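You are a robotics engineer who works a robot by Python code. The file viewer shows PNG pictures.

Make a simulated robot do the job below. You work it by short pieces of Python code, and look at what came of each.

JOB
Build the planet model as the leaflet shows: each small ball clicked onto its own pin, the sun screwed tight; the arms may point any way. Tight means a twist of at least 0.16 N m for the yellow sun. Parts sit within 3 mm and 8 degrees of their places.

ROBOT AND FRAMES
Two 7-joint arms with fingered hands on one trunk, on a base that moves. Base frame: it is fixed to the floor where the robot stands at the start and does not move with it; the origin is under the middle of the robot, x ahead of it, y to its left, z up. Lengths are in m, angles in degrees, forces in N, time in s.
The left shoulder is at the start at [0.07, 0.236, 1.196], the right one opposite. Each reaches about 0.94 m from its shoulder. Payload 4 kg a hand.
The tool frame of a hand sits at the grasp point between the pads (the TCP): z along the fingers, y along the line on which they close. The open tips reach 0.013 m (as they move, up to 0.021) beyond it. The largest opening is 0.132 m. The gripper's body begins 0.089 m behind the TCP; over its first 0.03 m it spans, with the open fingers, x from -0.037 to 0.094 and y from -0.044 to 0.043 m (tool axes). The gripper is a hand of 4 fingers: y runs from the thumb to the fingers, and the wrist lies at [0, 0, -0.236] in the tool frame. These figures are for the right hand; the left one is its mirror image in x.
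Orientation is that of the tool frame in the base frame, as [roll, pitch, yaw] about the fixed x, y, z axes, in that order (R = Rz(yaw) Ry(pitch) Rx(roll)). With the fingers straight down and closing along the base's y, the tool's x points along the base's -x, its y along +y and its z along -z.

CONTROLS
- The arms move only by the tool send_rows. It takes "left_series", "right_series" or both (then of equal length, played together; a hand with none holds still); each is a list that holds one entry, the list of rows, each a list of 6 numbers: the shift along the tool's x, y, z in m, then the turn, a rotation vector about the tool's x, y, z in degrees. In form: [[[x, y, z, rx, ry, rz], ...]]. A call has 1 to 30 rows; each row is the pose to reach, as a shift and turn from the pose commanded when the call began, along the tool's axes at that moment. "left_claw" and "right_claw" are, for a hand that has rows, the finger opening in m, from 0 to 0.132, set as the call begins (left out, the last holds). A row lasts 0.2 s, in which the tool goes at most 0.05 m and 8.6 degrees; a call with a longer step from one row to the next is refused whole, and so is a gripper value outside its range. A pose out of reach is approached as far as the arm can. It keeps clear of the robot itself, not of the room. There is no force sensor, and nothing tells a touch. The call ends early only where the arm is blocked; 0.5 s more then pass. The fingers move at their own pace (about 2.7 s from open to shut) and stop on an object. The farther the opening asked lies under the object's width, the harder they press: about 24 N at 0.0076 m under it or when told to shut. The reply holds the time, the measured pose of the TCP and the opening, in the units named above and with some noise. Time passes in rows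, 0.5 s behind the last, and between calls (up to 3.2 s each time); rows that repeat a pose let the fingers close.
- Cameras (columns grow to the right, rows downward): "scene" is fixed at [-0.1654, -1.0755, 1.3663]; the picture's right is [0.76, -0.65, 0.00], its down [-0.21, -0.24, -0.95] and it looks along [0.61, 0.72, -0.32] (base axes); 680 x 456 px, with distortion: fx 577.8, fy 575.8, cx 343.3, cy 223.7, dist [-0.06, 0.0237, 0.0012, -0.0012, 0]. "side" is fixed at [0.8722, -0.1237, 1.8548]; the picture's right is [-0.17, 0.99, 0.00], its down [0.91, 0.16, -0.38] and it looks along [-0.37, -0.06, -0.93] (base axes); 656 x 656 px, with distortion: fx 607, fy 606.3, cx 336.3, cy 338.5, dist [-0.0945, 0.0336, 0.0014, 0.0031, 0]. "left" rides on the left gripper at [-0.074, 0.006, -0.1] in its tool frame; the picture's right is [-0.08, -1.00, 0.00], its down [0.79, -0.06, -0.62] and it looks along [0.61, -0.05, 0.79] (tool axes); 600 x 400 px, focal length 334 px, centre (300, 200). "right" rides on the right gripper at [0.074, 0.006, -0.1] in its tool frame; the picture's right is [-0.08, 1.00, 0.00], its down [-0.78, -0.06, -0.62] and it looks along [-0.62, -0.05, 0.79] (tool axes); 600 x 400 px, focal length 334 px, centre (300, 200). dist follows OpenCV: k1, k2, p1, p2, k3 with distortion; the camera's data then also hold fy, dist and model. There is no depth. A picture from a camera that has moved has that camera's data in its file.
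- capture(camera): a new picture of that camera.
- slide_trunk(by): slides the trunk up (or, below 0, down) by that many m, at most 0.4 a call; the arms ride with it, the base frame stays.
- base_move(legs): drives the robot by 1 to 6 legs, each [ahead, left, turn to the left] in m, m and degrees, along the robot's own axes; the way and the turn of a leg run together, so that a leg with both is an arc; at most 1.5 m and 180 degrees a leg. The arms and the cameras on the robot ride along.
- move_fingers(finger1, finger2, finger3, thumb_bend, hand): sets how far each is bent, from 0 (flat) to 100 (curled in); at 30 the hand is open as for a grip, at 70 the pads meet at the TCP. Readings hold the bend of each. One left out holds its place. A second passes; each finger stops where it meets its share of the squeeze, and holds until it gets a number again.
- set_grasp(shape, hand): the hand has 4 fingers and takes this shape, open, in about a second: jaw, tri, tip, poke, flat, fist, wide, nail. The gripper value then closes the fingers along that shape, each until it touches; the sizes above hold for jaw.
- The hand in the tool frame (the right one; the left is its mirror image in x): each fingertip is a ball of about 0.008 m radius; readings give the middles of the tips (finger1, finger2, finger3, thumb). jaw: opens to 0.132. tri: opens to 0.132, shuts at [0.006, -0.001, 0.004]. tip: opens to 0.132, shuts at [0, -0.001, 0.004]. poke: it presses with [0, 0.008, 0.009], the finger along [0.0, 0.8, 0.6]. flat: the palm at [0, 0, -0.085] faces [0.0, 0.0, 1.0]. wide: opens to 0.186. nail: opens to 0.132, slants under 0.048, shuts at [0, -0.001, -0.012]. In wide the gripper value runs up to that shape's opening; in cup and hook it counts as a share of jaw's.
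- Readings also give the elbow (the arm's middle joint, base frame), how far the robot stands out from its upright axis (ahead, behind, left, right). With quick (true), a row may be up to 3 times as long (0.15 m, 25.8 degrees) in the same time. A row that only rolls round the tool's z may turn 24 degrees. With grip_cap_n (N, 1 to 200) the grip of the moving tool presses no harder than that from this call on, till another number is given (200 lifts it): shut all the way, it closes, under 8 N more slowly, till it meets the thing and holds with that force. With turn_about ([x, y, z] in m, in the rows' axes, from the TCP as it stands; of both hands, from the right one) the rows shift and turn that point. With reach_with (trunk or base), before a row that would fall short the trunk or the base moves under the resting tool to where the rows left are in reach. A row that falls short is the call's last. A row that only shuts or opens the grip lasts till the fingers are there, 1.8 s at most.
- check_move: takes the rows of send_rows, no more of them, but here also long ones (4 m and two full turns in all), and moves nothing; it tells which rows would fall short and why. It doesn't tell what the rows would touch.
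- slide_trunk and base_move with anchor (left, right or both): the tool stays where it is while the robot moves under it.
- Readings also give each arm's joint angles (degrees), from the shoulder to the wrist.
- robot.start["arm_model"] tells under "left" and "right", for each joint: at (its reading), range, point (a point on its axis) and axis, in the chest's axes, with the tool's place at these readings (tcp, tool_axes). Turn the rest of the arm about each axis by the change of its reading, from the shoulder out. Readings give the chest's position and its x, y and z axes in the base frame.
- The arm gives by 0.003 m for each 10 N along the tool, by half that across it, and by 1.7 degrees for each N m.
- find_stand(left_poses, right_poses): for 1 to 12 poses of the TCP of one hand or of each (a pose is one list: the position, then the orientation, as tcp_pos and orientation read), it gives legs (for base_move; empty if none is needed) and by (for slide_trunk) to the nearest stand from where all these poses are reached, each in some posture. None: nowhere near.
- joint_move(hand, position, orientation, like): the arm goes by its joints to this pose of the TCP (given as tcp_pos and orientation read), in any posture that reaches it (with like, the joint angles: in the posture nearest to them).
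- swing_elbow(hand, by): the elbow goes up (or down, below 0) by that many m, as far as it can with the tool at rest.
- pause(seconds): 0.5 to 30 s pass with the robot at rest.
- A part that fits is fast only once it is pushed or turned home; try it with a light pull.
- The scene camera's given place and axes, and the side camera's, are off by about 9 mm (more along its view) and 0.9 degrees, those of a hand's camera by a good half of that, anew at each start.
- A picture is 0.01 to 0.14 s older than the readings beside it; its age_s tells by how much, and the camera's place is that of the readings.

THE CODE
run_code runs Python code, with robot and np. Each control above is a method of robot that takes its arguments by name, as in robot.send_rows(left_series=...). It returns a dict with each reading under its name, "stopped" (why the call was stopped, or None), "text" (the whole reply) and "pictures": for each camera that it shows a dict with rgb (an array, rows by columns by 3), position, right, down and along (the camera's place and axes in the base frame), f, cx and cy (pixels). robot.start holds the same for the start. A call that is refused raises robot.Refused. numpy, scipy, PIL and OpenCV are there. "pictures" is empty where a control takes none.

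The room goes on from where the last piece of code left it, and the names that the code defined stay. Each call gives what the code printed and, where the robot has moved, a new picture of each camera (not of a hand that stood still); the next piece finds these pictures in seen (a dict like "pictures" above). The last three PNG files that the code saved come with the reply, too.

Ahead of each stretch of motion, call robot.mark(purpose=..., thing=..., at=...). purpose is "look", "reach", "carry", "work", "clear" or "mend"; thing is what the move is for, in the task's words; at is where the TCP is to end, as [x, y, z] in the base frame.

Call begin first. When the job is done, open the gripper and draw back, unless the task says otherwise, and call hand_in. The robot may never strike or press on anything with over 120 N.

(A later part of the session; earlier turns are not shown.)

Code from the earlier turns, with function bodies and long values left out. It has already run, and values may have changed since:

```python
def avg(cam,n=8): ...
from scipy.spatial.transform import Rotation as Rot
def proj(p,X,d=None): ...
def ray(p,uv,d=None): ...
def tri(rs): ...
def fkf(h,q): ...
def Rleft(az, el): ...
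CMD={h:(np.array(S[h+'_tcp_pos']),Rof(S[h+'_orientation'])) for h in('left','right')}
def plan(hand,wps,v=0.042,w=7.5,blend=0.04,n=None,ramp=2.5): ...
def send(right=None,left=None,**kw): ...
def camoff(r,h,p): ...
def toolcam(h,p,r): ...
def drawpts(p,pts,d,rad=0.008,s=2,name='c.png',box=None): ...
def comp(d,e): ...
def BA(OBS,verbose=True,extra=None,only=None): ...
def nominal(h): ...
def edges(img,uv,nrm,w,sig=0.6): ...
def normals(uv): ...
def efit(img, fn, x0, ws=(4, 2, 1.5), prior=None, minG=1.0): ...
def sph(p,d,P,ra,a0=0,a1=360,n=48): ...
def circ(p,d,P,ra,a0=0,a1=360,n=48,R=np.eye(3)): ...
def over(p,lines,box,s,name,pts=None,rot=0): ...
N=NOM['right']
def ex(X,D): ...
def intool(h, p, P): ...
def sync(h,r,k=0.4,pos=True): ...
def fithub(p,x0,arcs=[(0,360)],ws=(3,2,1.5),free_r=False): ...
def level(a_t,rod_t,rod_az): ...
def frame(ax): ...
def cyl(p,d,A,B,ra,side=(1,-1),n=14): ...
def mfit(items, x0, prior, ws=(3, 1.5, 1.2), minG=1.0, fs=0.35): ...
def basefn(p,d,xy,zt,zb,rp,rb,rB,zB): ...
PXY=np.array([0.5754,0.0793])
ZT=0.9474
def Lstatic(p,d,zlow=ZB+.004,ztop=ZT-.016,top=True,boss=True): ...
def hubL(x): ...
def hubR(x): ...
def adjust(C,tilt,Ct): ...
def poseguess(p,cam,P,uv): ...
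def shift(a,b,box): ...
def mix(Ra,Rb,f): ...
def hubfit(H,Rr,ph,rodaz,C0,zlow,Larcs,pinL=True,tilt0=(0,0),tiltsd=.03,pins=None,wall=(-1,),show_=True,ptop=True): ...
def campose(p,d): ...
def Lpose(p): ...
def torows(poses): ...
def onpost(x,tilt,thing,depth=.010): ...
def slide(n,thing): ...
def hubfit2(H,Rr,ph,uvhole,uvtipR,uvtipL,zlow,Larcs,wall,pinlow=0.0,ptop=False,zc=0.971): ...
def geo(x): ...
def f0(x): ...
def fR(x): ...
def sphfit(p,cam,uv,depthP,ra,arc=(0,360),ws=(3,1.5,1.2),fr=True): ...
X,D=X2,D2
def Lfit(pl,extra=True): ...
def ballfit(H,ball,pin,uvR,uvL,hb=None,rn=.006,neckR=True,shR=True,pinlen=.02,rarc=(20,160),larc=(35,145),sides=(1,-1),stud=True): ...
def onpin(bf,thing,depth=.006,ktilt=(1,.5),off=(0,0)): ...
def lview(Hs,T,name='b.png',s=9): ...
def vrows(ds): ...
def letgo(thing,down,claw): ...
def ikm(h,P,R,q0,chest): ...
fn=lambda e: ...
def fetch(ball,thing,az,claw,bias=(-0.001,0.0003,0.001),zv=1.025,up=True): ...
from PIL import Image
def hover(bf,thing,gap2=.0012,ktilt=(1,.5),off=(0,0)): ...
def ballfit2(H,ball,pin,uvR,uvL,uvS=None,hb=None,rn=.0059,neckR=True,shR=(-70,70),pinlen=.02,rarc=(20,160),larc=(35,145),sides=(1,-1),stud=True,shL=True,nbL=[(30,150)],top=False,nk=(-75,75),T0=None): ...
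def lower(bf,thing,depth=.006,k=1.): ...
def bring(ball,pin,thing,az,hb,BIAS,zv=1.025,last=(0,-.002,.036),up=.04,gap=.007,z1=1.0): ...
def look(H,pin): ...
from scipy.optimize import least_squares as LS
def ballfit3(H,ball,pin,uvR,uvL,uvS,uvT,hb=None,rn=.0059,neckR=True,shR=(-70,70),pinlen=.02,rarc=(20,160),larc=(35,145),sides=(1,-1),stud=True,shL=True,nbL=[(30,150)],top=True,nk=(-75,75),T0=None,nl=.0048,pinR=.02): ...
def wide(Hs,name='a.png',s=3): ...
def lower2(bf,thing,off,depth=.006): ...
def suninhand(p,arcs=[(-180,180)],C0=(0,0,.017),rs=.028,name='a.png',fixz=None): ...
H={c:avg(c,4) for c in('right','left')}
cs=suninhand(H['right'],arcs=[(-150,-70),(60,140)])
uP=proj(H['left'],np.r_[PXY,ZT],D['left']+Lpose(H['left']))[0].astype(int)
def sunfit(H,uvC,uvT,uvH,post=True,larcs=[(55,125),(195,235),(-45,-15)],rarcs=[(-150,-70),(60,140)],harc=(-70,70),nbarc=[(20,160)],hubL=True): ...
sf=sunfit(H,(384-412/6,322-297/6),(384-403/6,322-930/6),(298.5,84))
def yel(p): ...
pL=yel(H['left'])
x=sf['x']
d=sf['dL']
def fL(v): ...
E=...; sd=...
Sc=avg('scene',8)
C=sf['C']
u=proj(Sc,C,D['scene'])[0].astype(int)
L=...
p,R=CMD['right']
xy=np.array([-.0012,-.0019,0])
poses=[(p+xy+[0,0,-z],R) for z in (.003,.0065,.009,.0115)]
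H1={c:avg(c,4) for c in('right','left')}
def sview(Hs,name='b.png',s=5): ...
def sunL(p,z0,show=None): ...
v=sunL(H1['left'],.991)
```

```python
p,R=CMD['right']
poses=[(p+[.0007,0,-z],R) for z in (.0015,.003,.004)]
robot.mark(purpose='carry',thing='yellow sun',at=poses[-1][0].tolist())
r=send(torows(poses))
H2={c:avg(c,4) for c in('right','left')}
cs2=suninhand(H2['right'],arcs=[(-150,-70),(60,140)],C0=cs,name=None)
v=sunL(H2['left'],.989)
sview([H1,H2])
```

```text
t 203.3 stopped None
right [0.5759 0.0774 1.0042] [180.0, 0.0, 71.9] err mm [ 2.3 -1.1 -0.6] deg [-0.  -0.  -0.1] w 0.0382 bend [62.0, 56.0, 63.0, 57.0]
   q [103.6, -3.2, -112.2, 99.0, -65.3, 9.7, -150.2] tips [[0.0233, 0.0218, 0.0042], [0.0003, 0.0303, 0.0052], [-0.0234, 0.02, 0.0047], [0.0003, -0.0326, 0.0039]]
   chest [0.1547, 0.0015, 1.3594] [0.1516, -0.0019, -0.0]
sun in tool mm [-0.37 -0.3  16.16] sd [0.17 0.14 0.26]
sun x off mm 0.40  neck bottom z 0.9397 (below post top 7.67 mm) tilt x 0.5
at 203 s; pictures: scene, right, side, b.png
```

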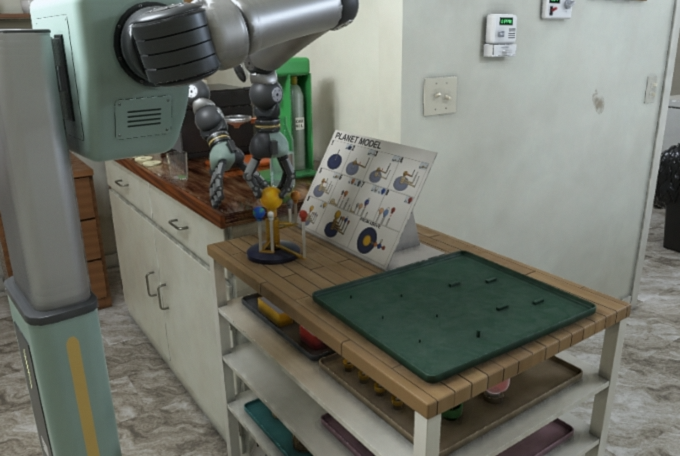

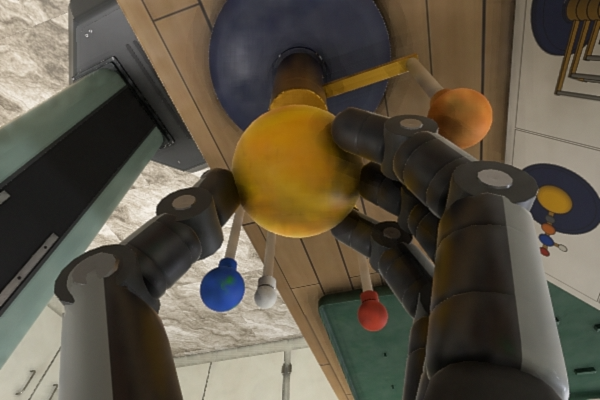

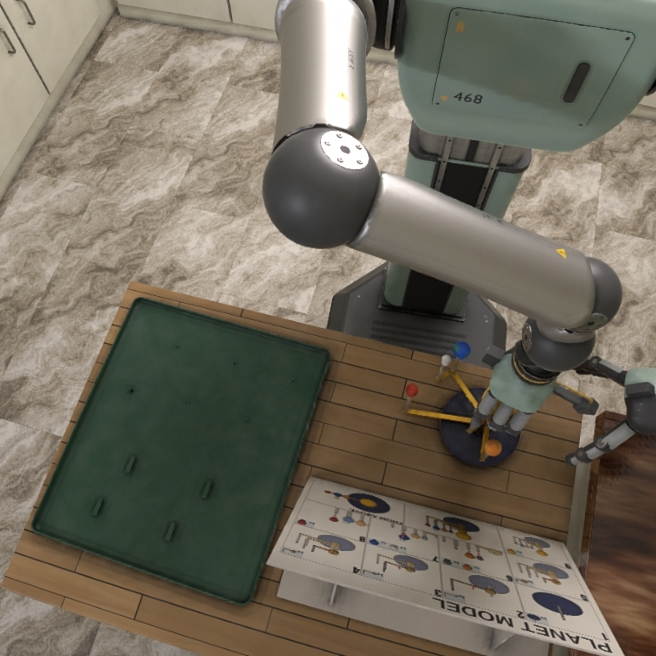

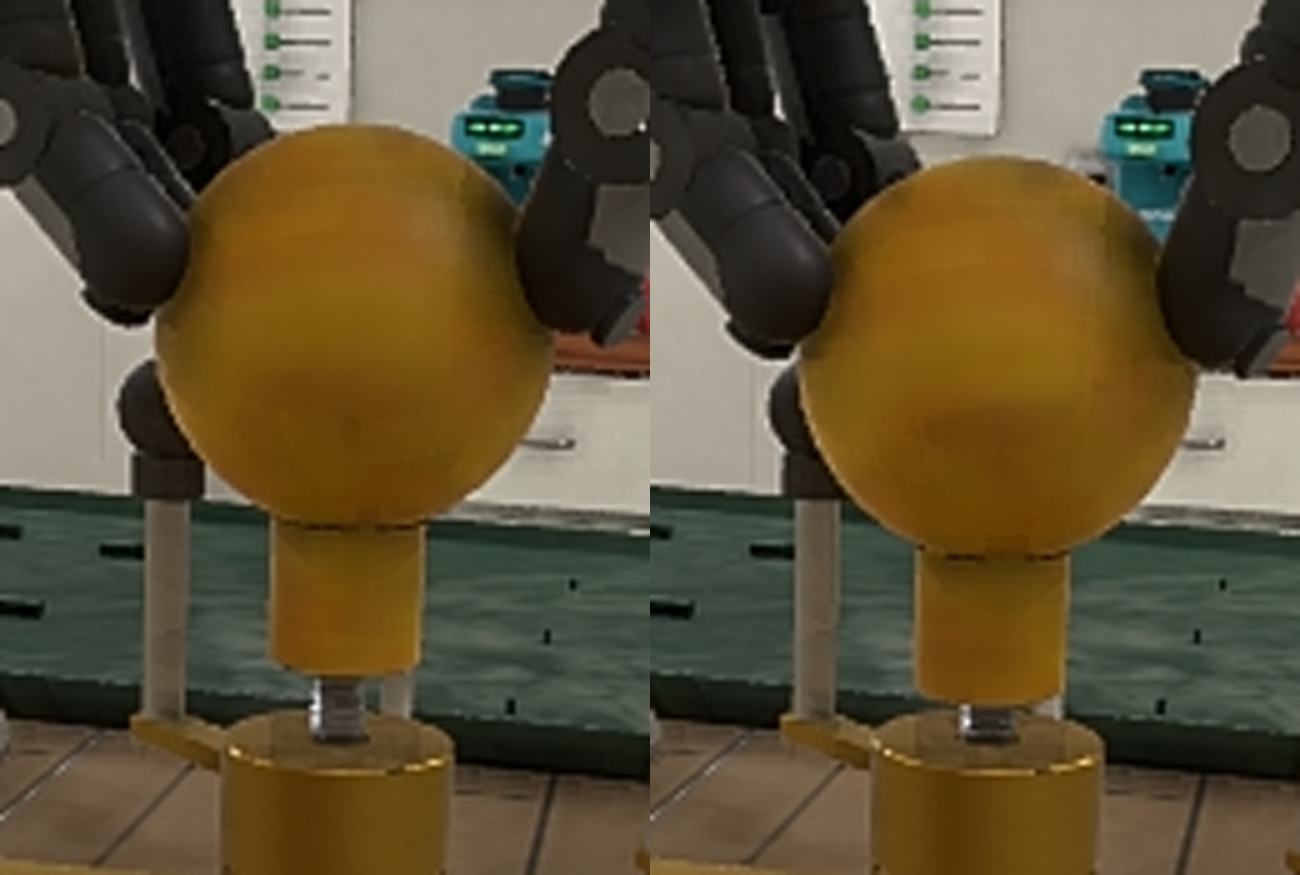

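```python
p,R=CMD['right']
poses=[(p+[0,0,-z],R) for z in (.002,.004)]
robot.mark(purpose='carry',thing='yellow sun',at=poses[-1][0].tolist())
r=send(torows(poses))
H3={c:avg(c,4) for c in('right','left')}
cs2=suninhand(H3['right'],arcs=[(-150,-70),(60,140)],C0=cs,name=None)
v=sunL(H3['left'],.984)
sview([H2,H3])
```

```text
t 203.9 stopped None
right [0.5754 0.0779 1.003 ] [179.9, -0.1, 71.9] err mm [ 1.8 -0.6  2.2] deg [ 0.06 -0.13 -0.1 ] w 0.0382 bend [62.0, 57.0, 63.0, 57.0]
   q [103.4, -3.3, -112.3, 98.8, -65.1, 9.5, -150.2] tips [[0.0232, 0.0212, 0.0045], [0.0003, 0.0303, 0.0052], [-0.0234, 0.02, 0.0047], [0.0003, -0.0326, 0.0039]]
   chest [0.1547, 0.0028, 1.3596] [0.1516, -0.0019, -0.0]
sun in tool mm [-0.41 -0.51 16.01] sd [0.17 0.15 0.26]
sun x off mm 0.10  neck bottom z 0.9384 (below post top 8.97 mm) tilt x 0.3
at 204 s; pictures: scene, side, b.png
```

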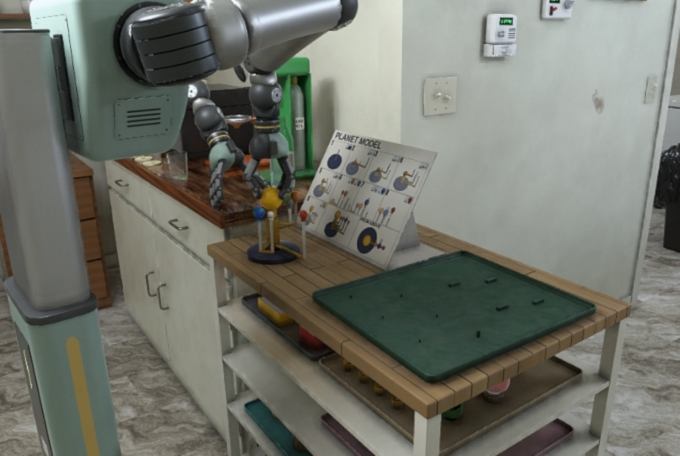

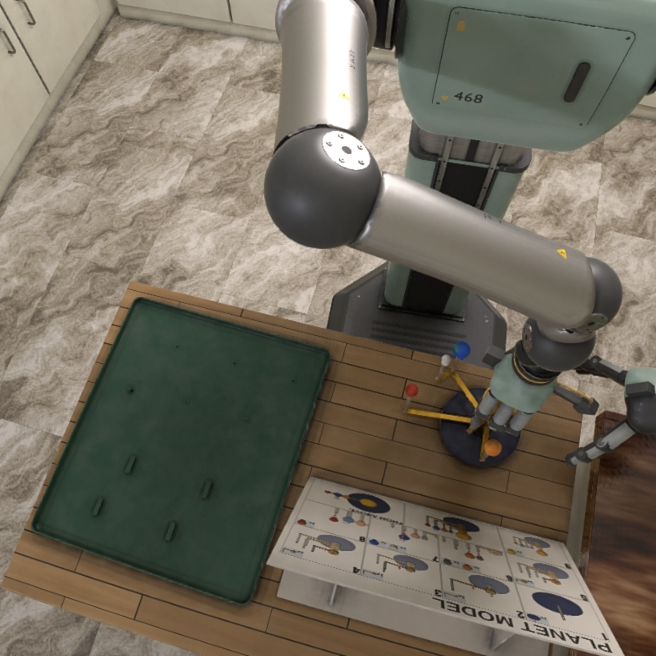

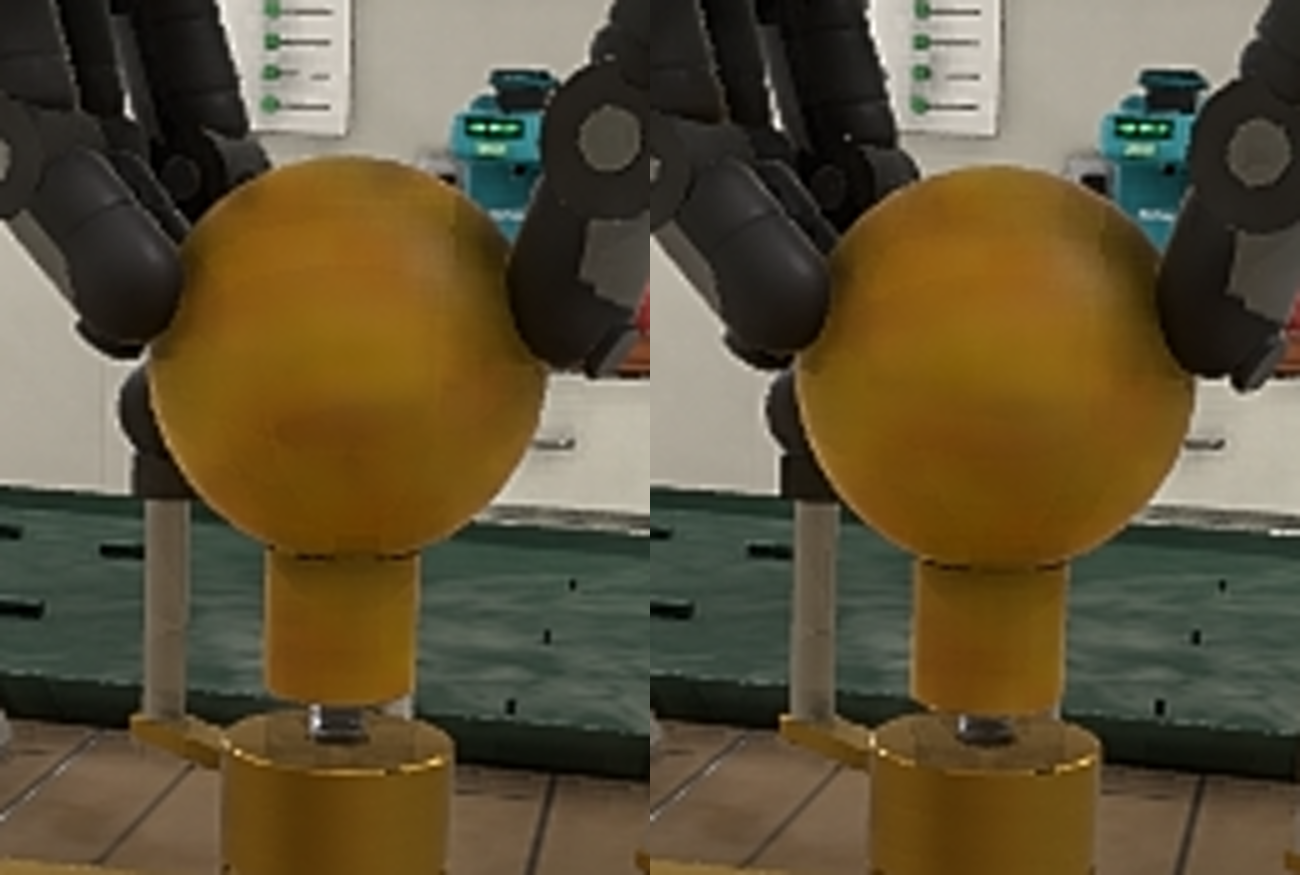

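```python
def rollrows(total,dz=0.,w=23.5,ramp=2.,dxy=(0,0)):
    def prof(n):
        k=np.arange(n)+.5; return np.minimum(1,np.minimum(k,n-k)/ramp)
    n=1
    while prof(n).sum()*w<abs(total): n+=1
    s=np.cumsum(prof(n)); s/=s[-1]
    return [[float(dxy[0]*a),float(dxy[1]*a),float(dz*a),0.,0.,float(total*a)] for a in s]
rows=rollrows(150)
p,R=CMD['right']; robot.mark(purpose='work',thing='yellow sun',at=p.tolist())
r=send(rows)
H4={c:avg(c,4) for c in('right','left')}
cs2=suninhand(H4['right'],arcs=[(-150,-70),(60,140)],C0=cs,name=None)
v=sunL(H4['left'],.983)
sview([H3,H4]); wide([H3,H4],'c.png')
```

```text
t 206.1 stopped None
right [0.575  0.0773 1.0024] [-179.9, -0.1, -78.0] err mm [ 1.4 -1.2  1.6] deg [-0.08 -0.12  0.  ] w 0.0387 bend [62.0, 57.0, 63.0, 57.0]
   q [100.4, -2.7, -109.6, 98.0, -68.9, 7.4, -1.8] tips [[0.0232, 0.0212, 0.0045], [0.0, 0.0294, 0.0042], [-0.0234, 0.02, 0.0047], [0.0003, -0.0326, 0.0039]]
   chest [0.1555, 0.0019, 1.3609] [0.1516, -0.0019, -0.0]
sun in tool mm [-0.95 -0.52 16.21] sd [0.18 0.16 0.3 ]
sun x off mm 0.19  neck bottom z 0.9379 (below post top 9.53 mm) tilt x 0.1
at 206 s; pictures: scene, right, side, b.png, c.png
```

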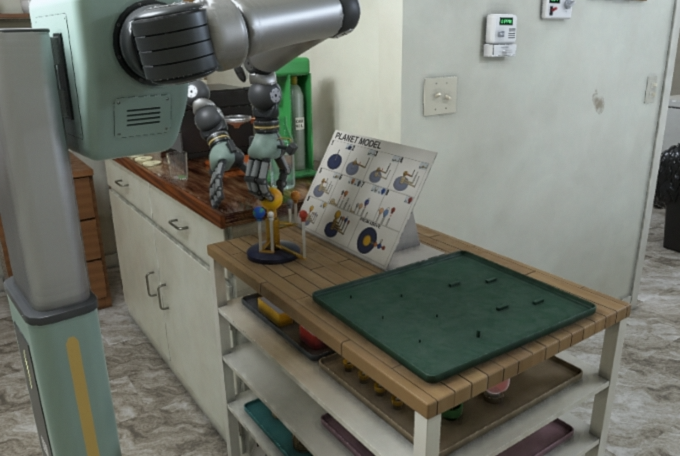

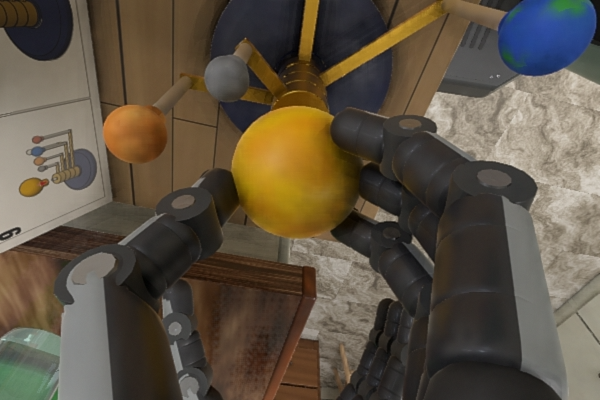

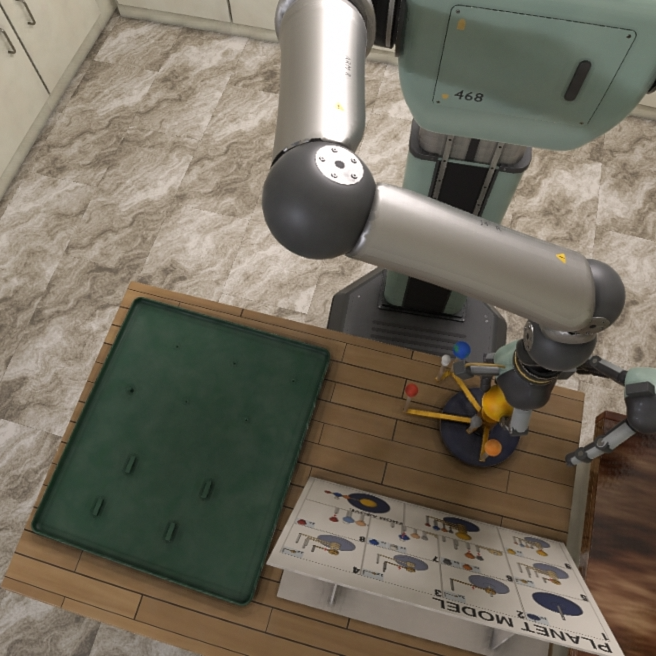

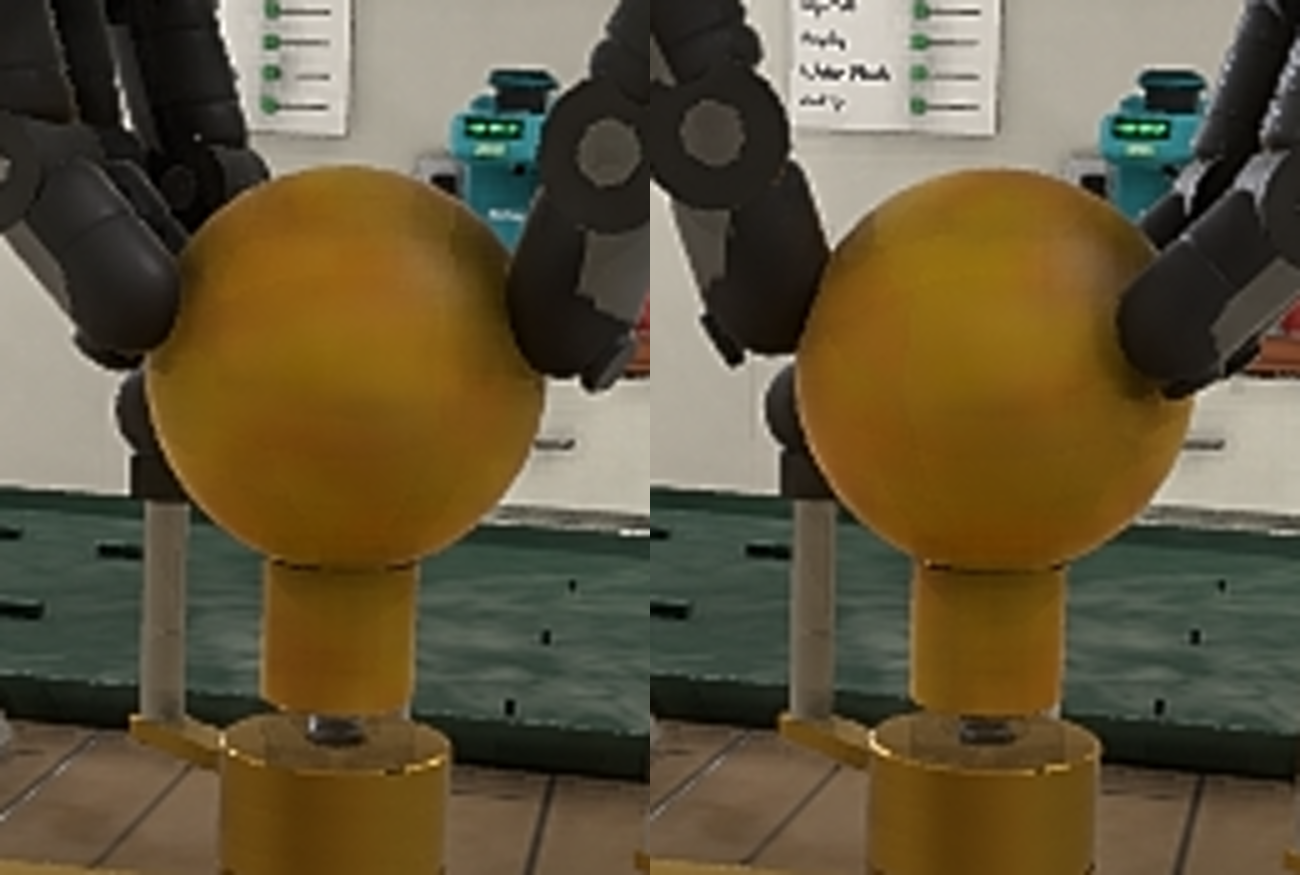

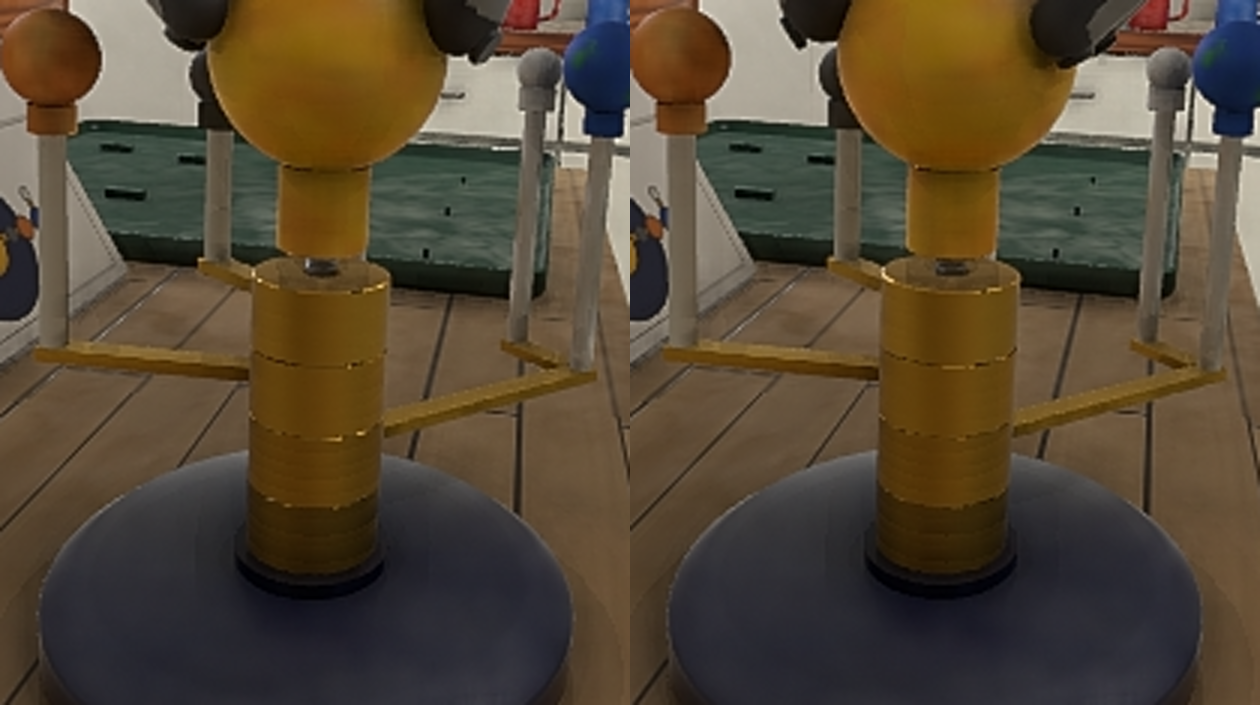

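```python
rows=rollrows(166,dz=.0006)
p,R=CMD['right']; robot.mark(purpose='work',thing='yellow sun',at=(p-[0,0,.0006]).tolist())
try: r=send(rows)
except robot.Refused as e:
    print('refused',e); rows=rollrows(166); r=send(rows)
H5={c:avg(c,4) for c in('right','left')}
cs2=suninhand(H5['right'],arcs=[(-150,-70),(60,140)],C0=cs,name=None)
v=sunL(H5['left'],.983)
sview([H4,H5]); wide([H4,H5],'c.png')
```

```text
t 208.5 stopped None
right [0.5746 0.0776 1.0016] [179.9, 0.0, 115.9] err mm [ 1.  -0.9  1.4] deg [ 0.04 -0.09 -0.1 ] w 0.0387 bend [62.0, 57.0, 63.0, 57.0]
   q [99.5, -2.0, -107.7, 97.9, -70.7, 6.8, 163.6] tips [[0.0225, 0.0217, 0.005], [0.0, 0.0314, 0.0042], [-0.0234, 0.02, 0.0047], [0.0003, -0.0326, 0.0039]]
   chest [0.1541, 0.0033, 1.3562] [0.1516, -0.0019, -0.0]
sun in tool mm [-0.5  -0.13 15.91] sd [0.17 0.14 0.26]
sun x off mm 0.12  neck bottom z 0.9376 (below post top 9.77 mm) tilt x 0.3
at 209 s; pictures: scene, right, side, b.png, c.png
```

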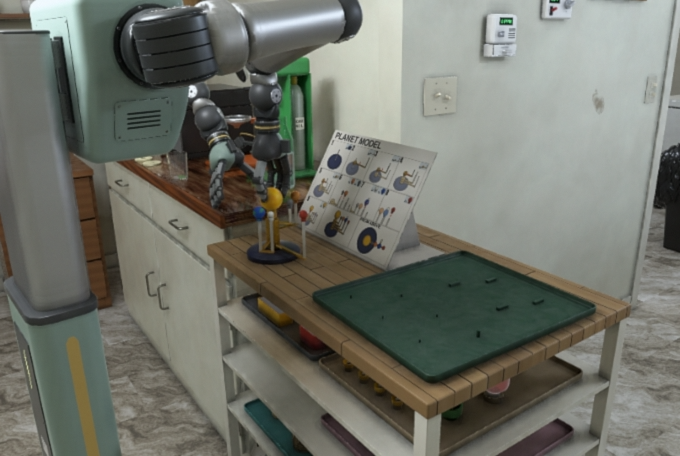

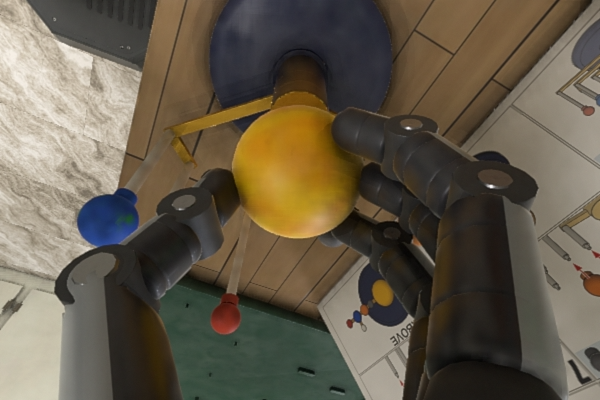

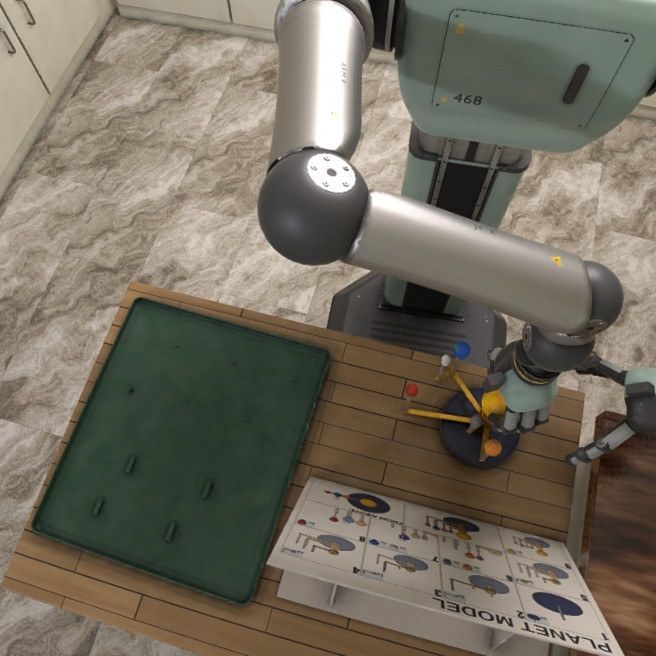

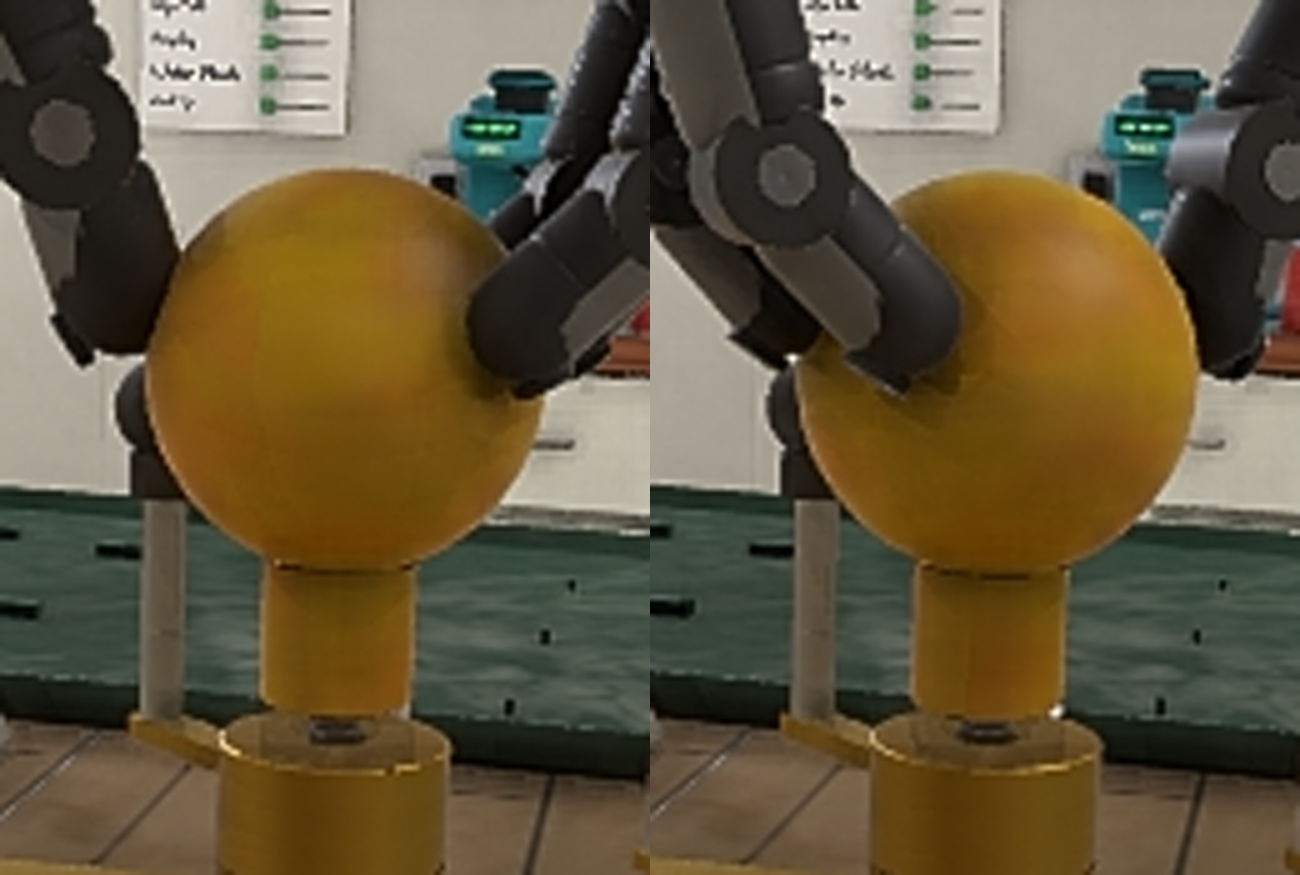

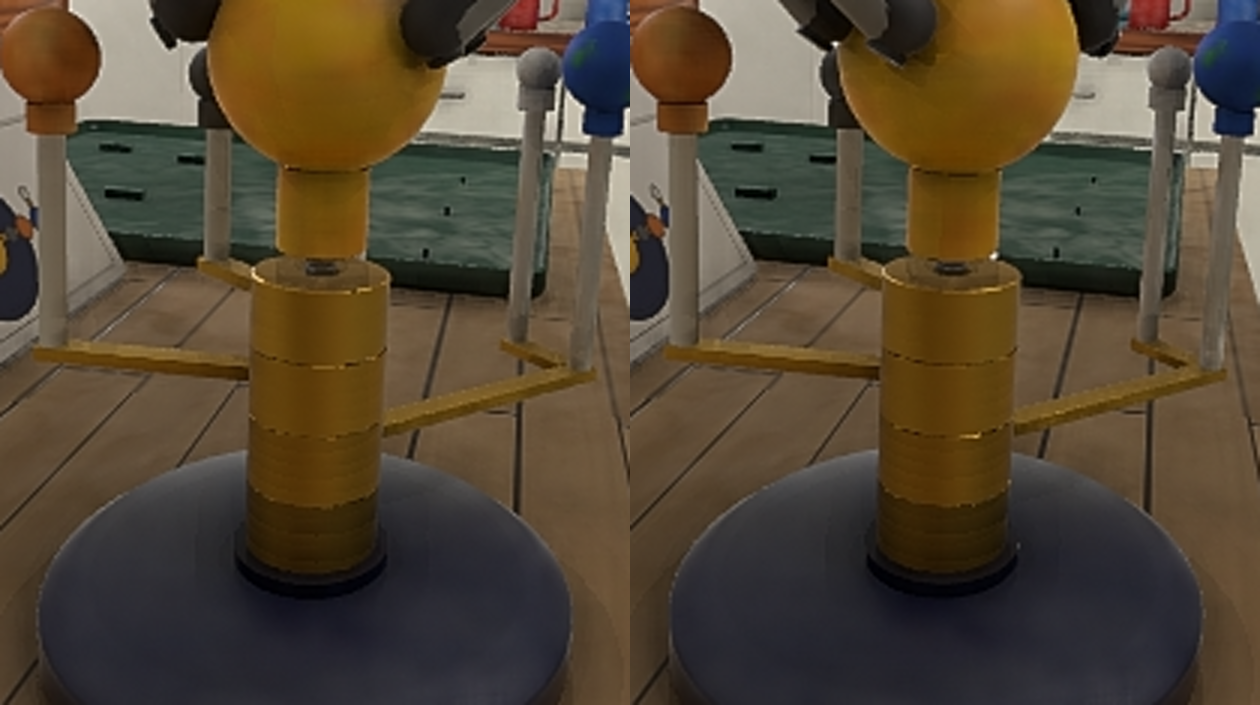

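```python
import cv2
def reg(a,b,box):
    A=np.asarray(a['rgb'],np.float32).mean(2); B=np.asarray(b['rgb'],np.float32).mean(2)
    A=cv2.GaussianBlur(A,(0,0),.8); B=cv2.GaussianBlur(B,(0,0),.8)
    from scipy.ndimage import map_coordinates as mc
    yy,xx=np.mgrid[box[1]:box[3],box[0]:box[2]]; t=A[yy,xx]
    f=lambda d:(mc(B,[yy+d[1],xx+d[0]],order=3)*d[2]+d[3]-t).ravel()
    return LS(f,[0,0,1,0],loss='soft_l1',f_scale=3).x[:2]
def gapm(p,z0=.984,showf=None):
    pL=yel(p); d=sf['dL']; y=PXY[1]; z=np.array([0,0,1.])
    def fS(v):
        C=np.array([v[0],y,v[1]]); return [sph(pL,d,C,.0276,*q,n=int((q[1]-q[0])/2)) for q in [(215,243),(-63,-35)]]
    v,sd,E=mfit([(pL,fS)],np.r_[PXY[0],z0],np.array([.003,.004]),ws=(4,2,1.5,1.5))
    def fB(w):
        return [circ(p,d,np.array([w[0],y,w[1]]),.0675,*q,20) for q in [(-150,-112),(-68,-30)]]
    w,sd,E2=mfit([(p,fB)],np.r_[PXY[0],.851],np.array([.003,.003]),ws=(4,2,1.5,1.5))
    if showf: over(p,fS(v)+fB(w),(uP[0]-100,uP[1]-150,uP[0]+100,uP[1]+130),4,showf,np.vstack([E[0],E2[0]]),2)
    return v,w
for q in (H3,H4,H5):
    v,w=gapm(q['left'],showf='a.png'); print(np.round(v*1000,2),np.round(w*1000,2),'rel z',round((v[1]-w[1])*1000,2),'base shift px',np.round(reg(H3['left'],q['left'],(uP[0]-35,uP[1]-135,uP[0]+35,uP[1]-110)),2),'hub',np.round(reg(H3['left'],q['left'],(uP[0]-30,uP[1]-85,uP[0]+30,uP[1]-25)),2))
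Image.fromarray(np.hstack([over(q['left'],[],(uP[0]-25,uP[1]-35,uP[0]+25,uP[1]+15),10,None,rot=2) for q in (H,H3,H5)])).save('b.png')
```

```text
[575.45 985.14] [575.97 851.05] rel z 134.09 base shift px [0. 0.] hub [0. 0.]
[575.54 984.57] [575.97 851.03] rel z 133.54 base shift px [0.01 0.2 ] hub [0.01 0.01]
[575.49 984.38] [575.75 851.17] rel z 133.21 base shift px [-0.    0.46] hub [-0.01  0.43]
at 209 s; pictures: a.png, b.png
```

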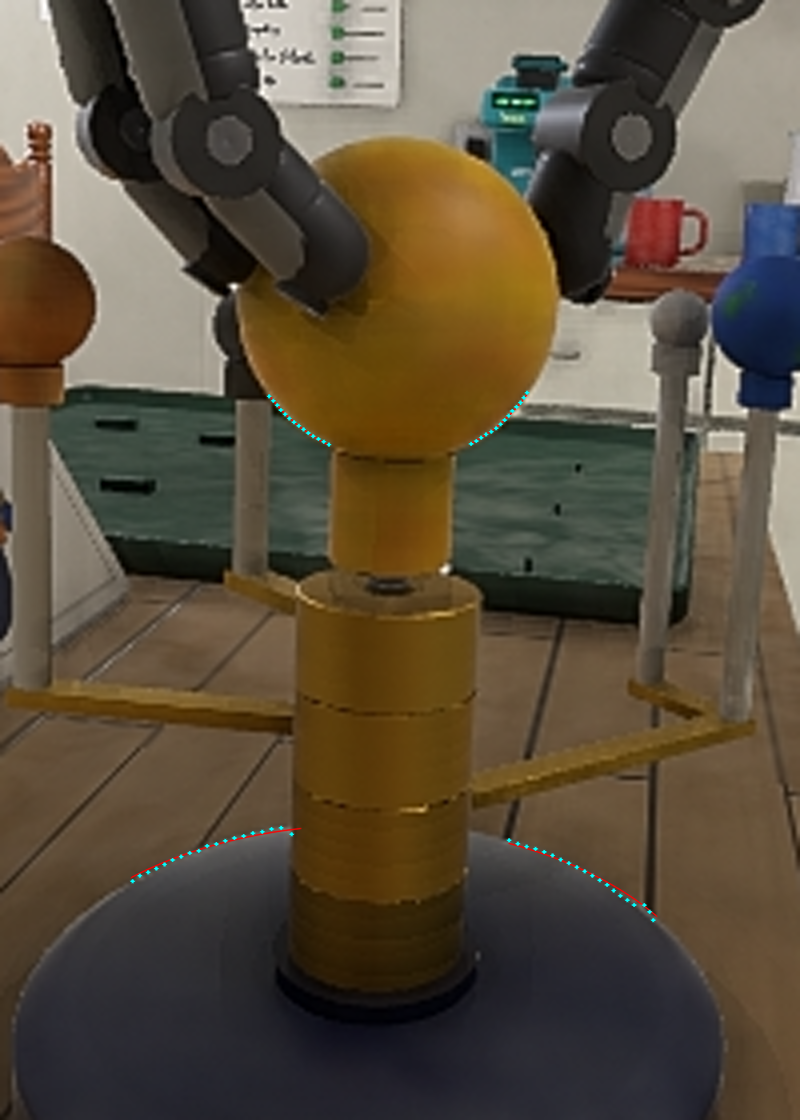

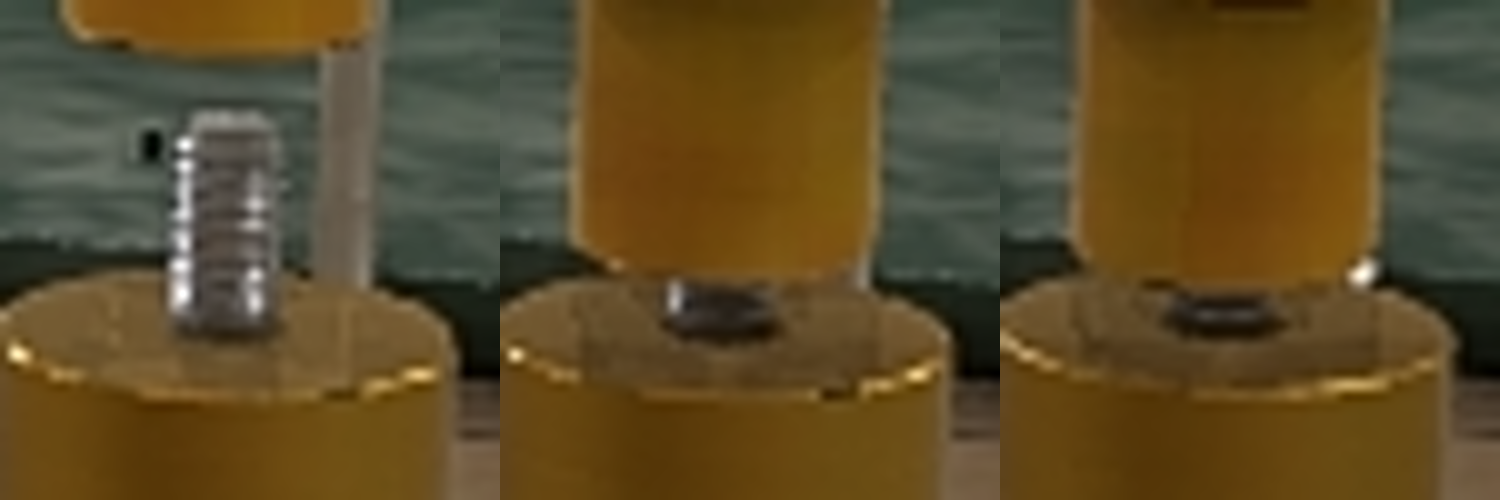

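```python
pl,Rl=CMD['left']; azL=-68; Rt=Rleft(azL,50); ur=np.array([np.cos(np.radians(azL+180)),np.sin(np.radians(azL+180)),0])
tipc=np.r_[PXY,0]+ur*.043+[0,0,.8645]; PL=tipc-Rt@[0,0,.005]
print(PL,Rt)
via=np.r_[(pl+(PL-pl)*.9)[:2],.922]
rl=plan('left',[(via,mix(Rl,Rt,.95)),(PL+[0,0,.008],Rt)],blend=[.03],n=16,ramp=4)
print(robot.check_move(left_series=[rl])['text'])
for q in rl:
    P=pl+Rl@np.array(q[:3]); Rq=Rl@Rot.from_rotvec(q[3:],degrees=True).as_matrix()
    print(np.round(P,3),'cam',np.round(P+Rq@[-.074,.006,-.1],3),'f3',np.round(P+Rq@[-.023,.103,-.012],3),'f1',np.round(P+Rq@[.023,.103,-.012],3))
S=avg('side',3); Sc=avg('scene',3)
pts=[PL+Rt@np.array(t) for t in [(0,.028,.005),(0,-.028,.005),(-.074,.006,-.1),(-.074-.012,.006,-.12),(.023,.103,-.012),(-.023,.103,-.012),(0,0,-.236)]]
over(S,[],(430,300,656,520),5,'a.png',np.array([proj(S,q,D['side'])[0] for q in pts]))
over(Sc,[],(170,100,330,290),6,'b.png',np.array([proj(Sc,q,D['scene'])[0] for q in pts]))
```

```text
[0.5581 0.1221 0.8683] [[ 0.287  -0.9272  0.2408]
 [-0.7103 -0.3746 -0.596 ]
 [ 0.6428  0.     -0.766 ]]
every row is in reach
left fingertips at the last pose, as now bent (base frame): [[0.485, 0.108, 0.857], [0.491, 0.092, 0.872], [0.498, 0.075, 0.887], [0.63, 0.148, 0.873]]
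[0.564 0.192 0.977] cam [0.557 0.312 1.006] f3 [0.46  0.216 0.972] f1 [0.461 0.181 1.001]
[0.563 0.189 0.975] cam [0.555 0.31  1.004] f3 [0.46  0.212 0.969] f1 [0.461 0.177 0.999]
[0.563 0.185 0.971] cam [0.551 0.305 1.   ] f3 [0.459 0.205 0.965] f1 [0.461 0.17  0.995]
[0.563 0.178 0.966] cam [0.547 0.299 0.995] f3 [0.458 0.195 0.96 ] f1 [0.461 0.16  0.99 ]
[0.562 0.171 0.96 ] cam [0.541 0.291 0.989] f3 [0.457 0.184 0.954] f1 [0.461 0.149 0.983]
[0.561 0.165 0.953] cam [0.536 0.283 0.982] f3 [0.456 0.173 0.948] f1 [0.461 0.138 0.977]
[0.561 0.158 0.947] cam [0.531 0.275 0.976] f3 [0.455 0.162 0.942] f1 [0.462 0.127 0.971]
[0.56  0.151 0.941] cam [0.525 0.267 0.97 ] f3 [0.454 0.15  0.935] f1 [0.463 0.116 0.965]
[0.56  0.144 0.934] cam [0.52  0.258 0.963] f3 [0.454 0.139 0.928] f1 [0.464 0.105 0.958]
[0.559 0.136 0.925] cam [0.515 0.249 0.954] f3 [0.453 0.128 0.919] f1 [0.465 0.094 0.949]
[0.559 0.13  0.914] cam [0.511 0.241 0.943] f3 [0.453 0.118 0.908] f1 [0.466 0.085 0.938]
[0.558 0.126 0.902] cam [0.509 0.237 0.931] f3 [0.453 0.112 0.896] f1 [0.466 0.079 0.926]
[0.558 0.124 0.891] cam [0.508 0.235 0.92 ] f3 [0.453 0.11  0.885] f1 [0.466 0.077 0.915]
[0.558 0.123 0.883] cam [0.508 0.233 0.912] f3 [0.453 0.108 0.877] f1 [0.466 0.076 0.907]
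[0.558 0.122 0.878] cam [0.507 0.232 0.907] f3 [0.453 0.107 0.872] f1 [0.466 0.075 0.902]
[0.558 0.122 0.876] cam [0.507 0.232 0.905] f3 [0.453 0.107 0.871] f1 [0.466 0.074 0.9  ]
at 209 s; pictures: scene, side, a.png, b.png
```

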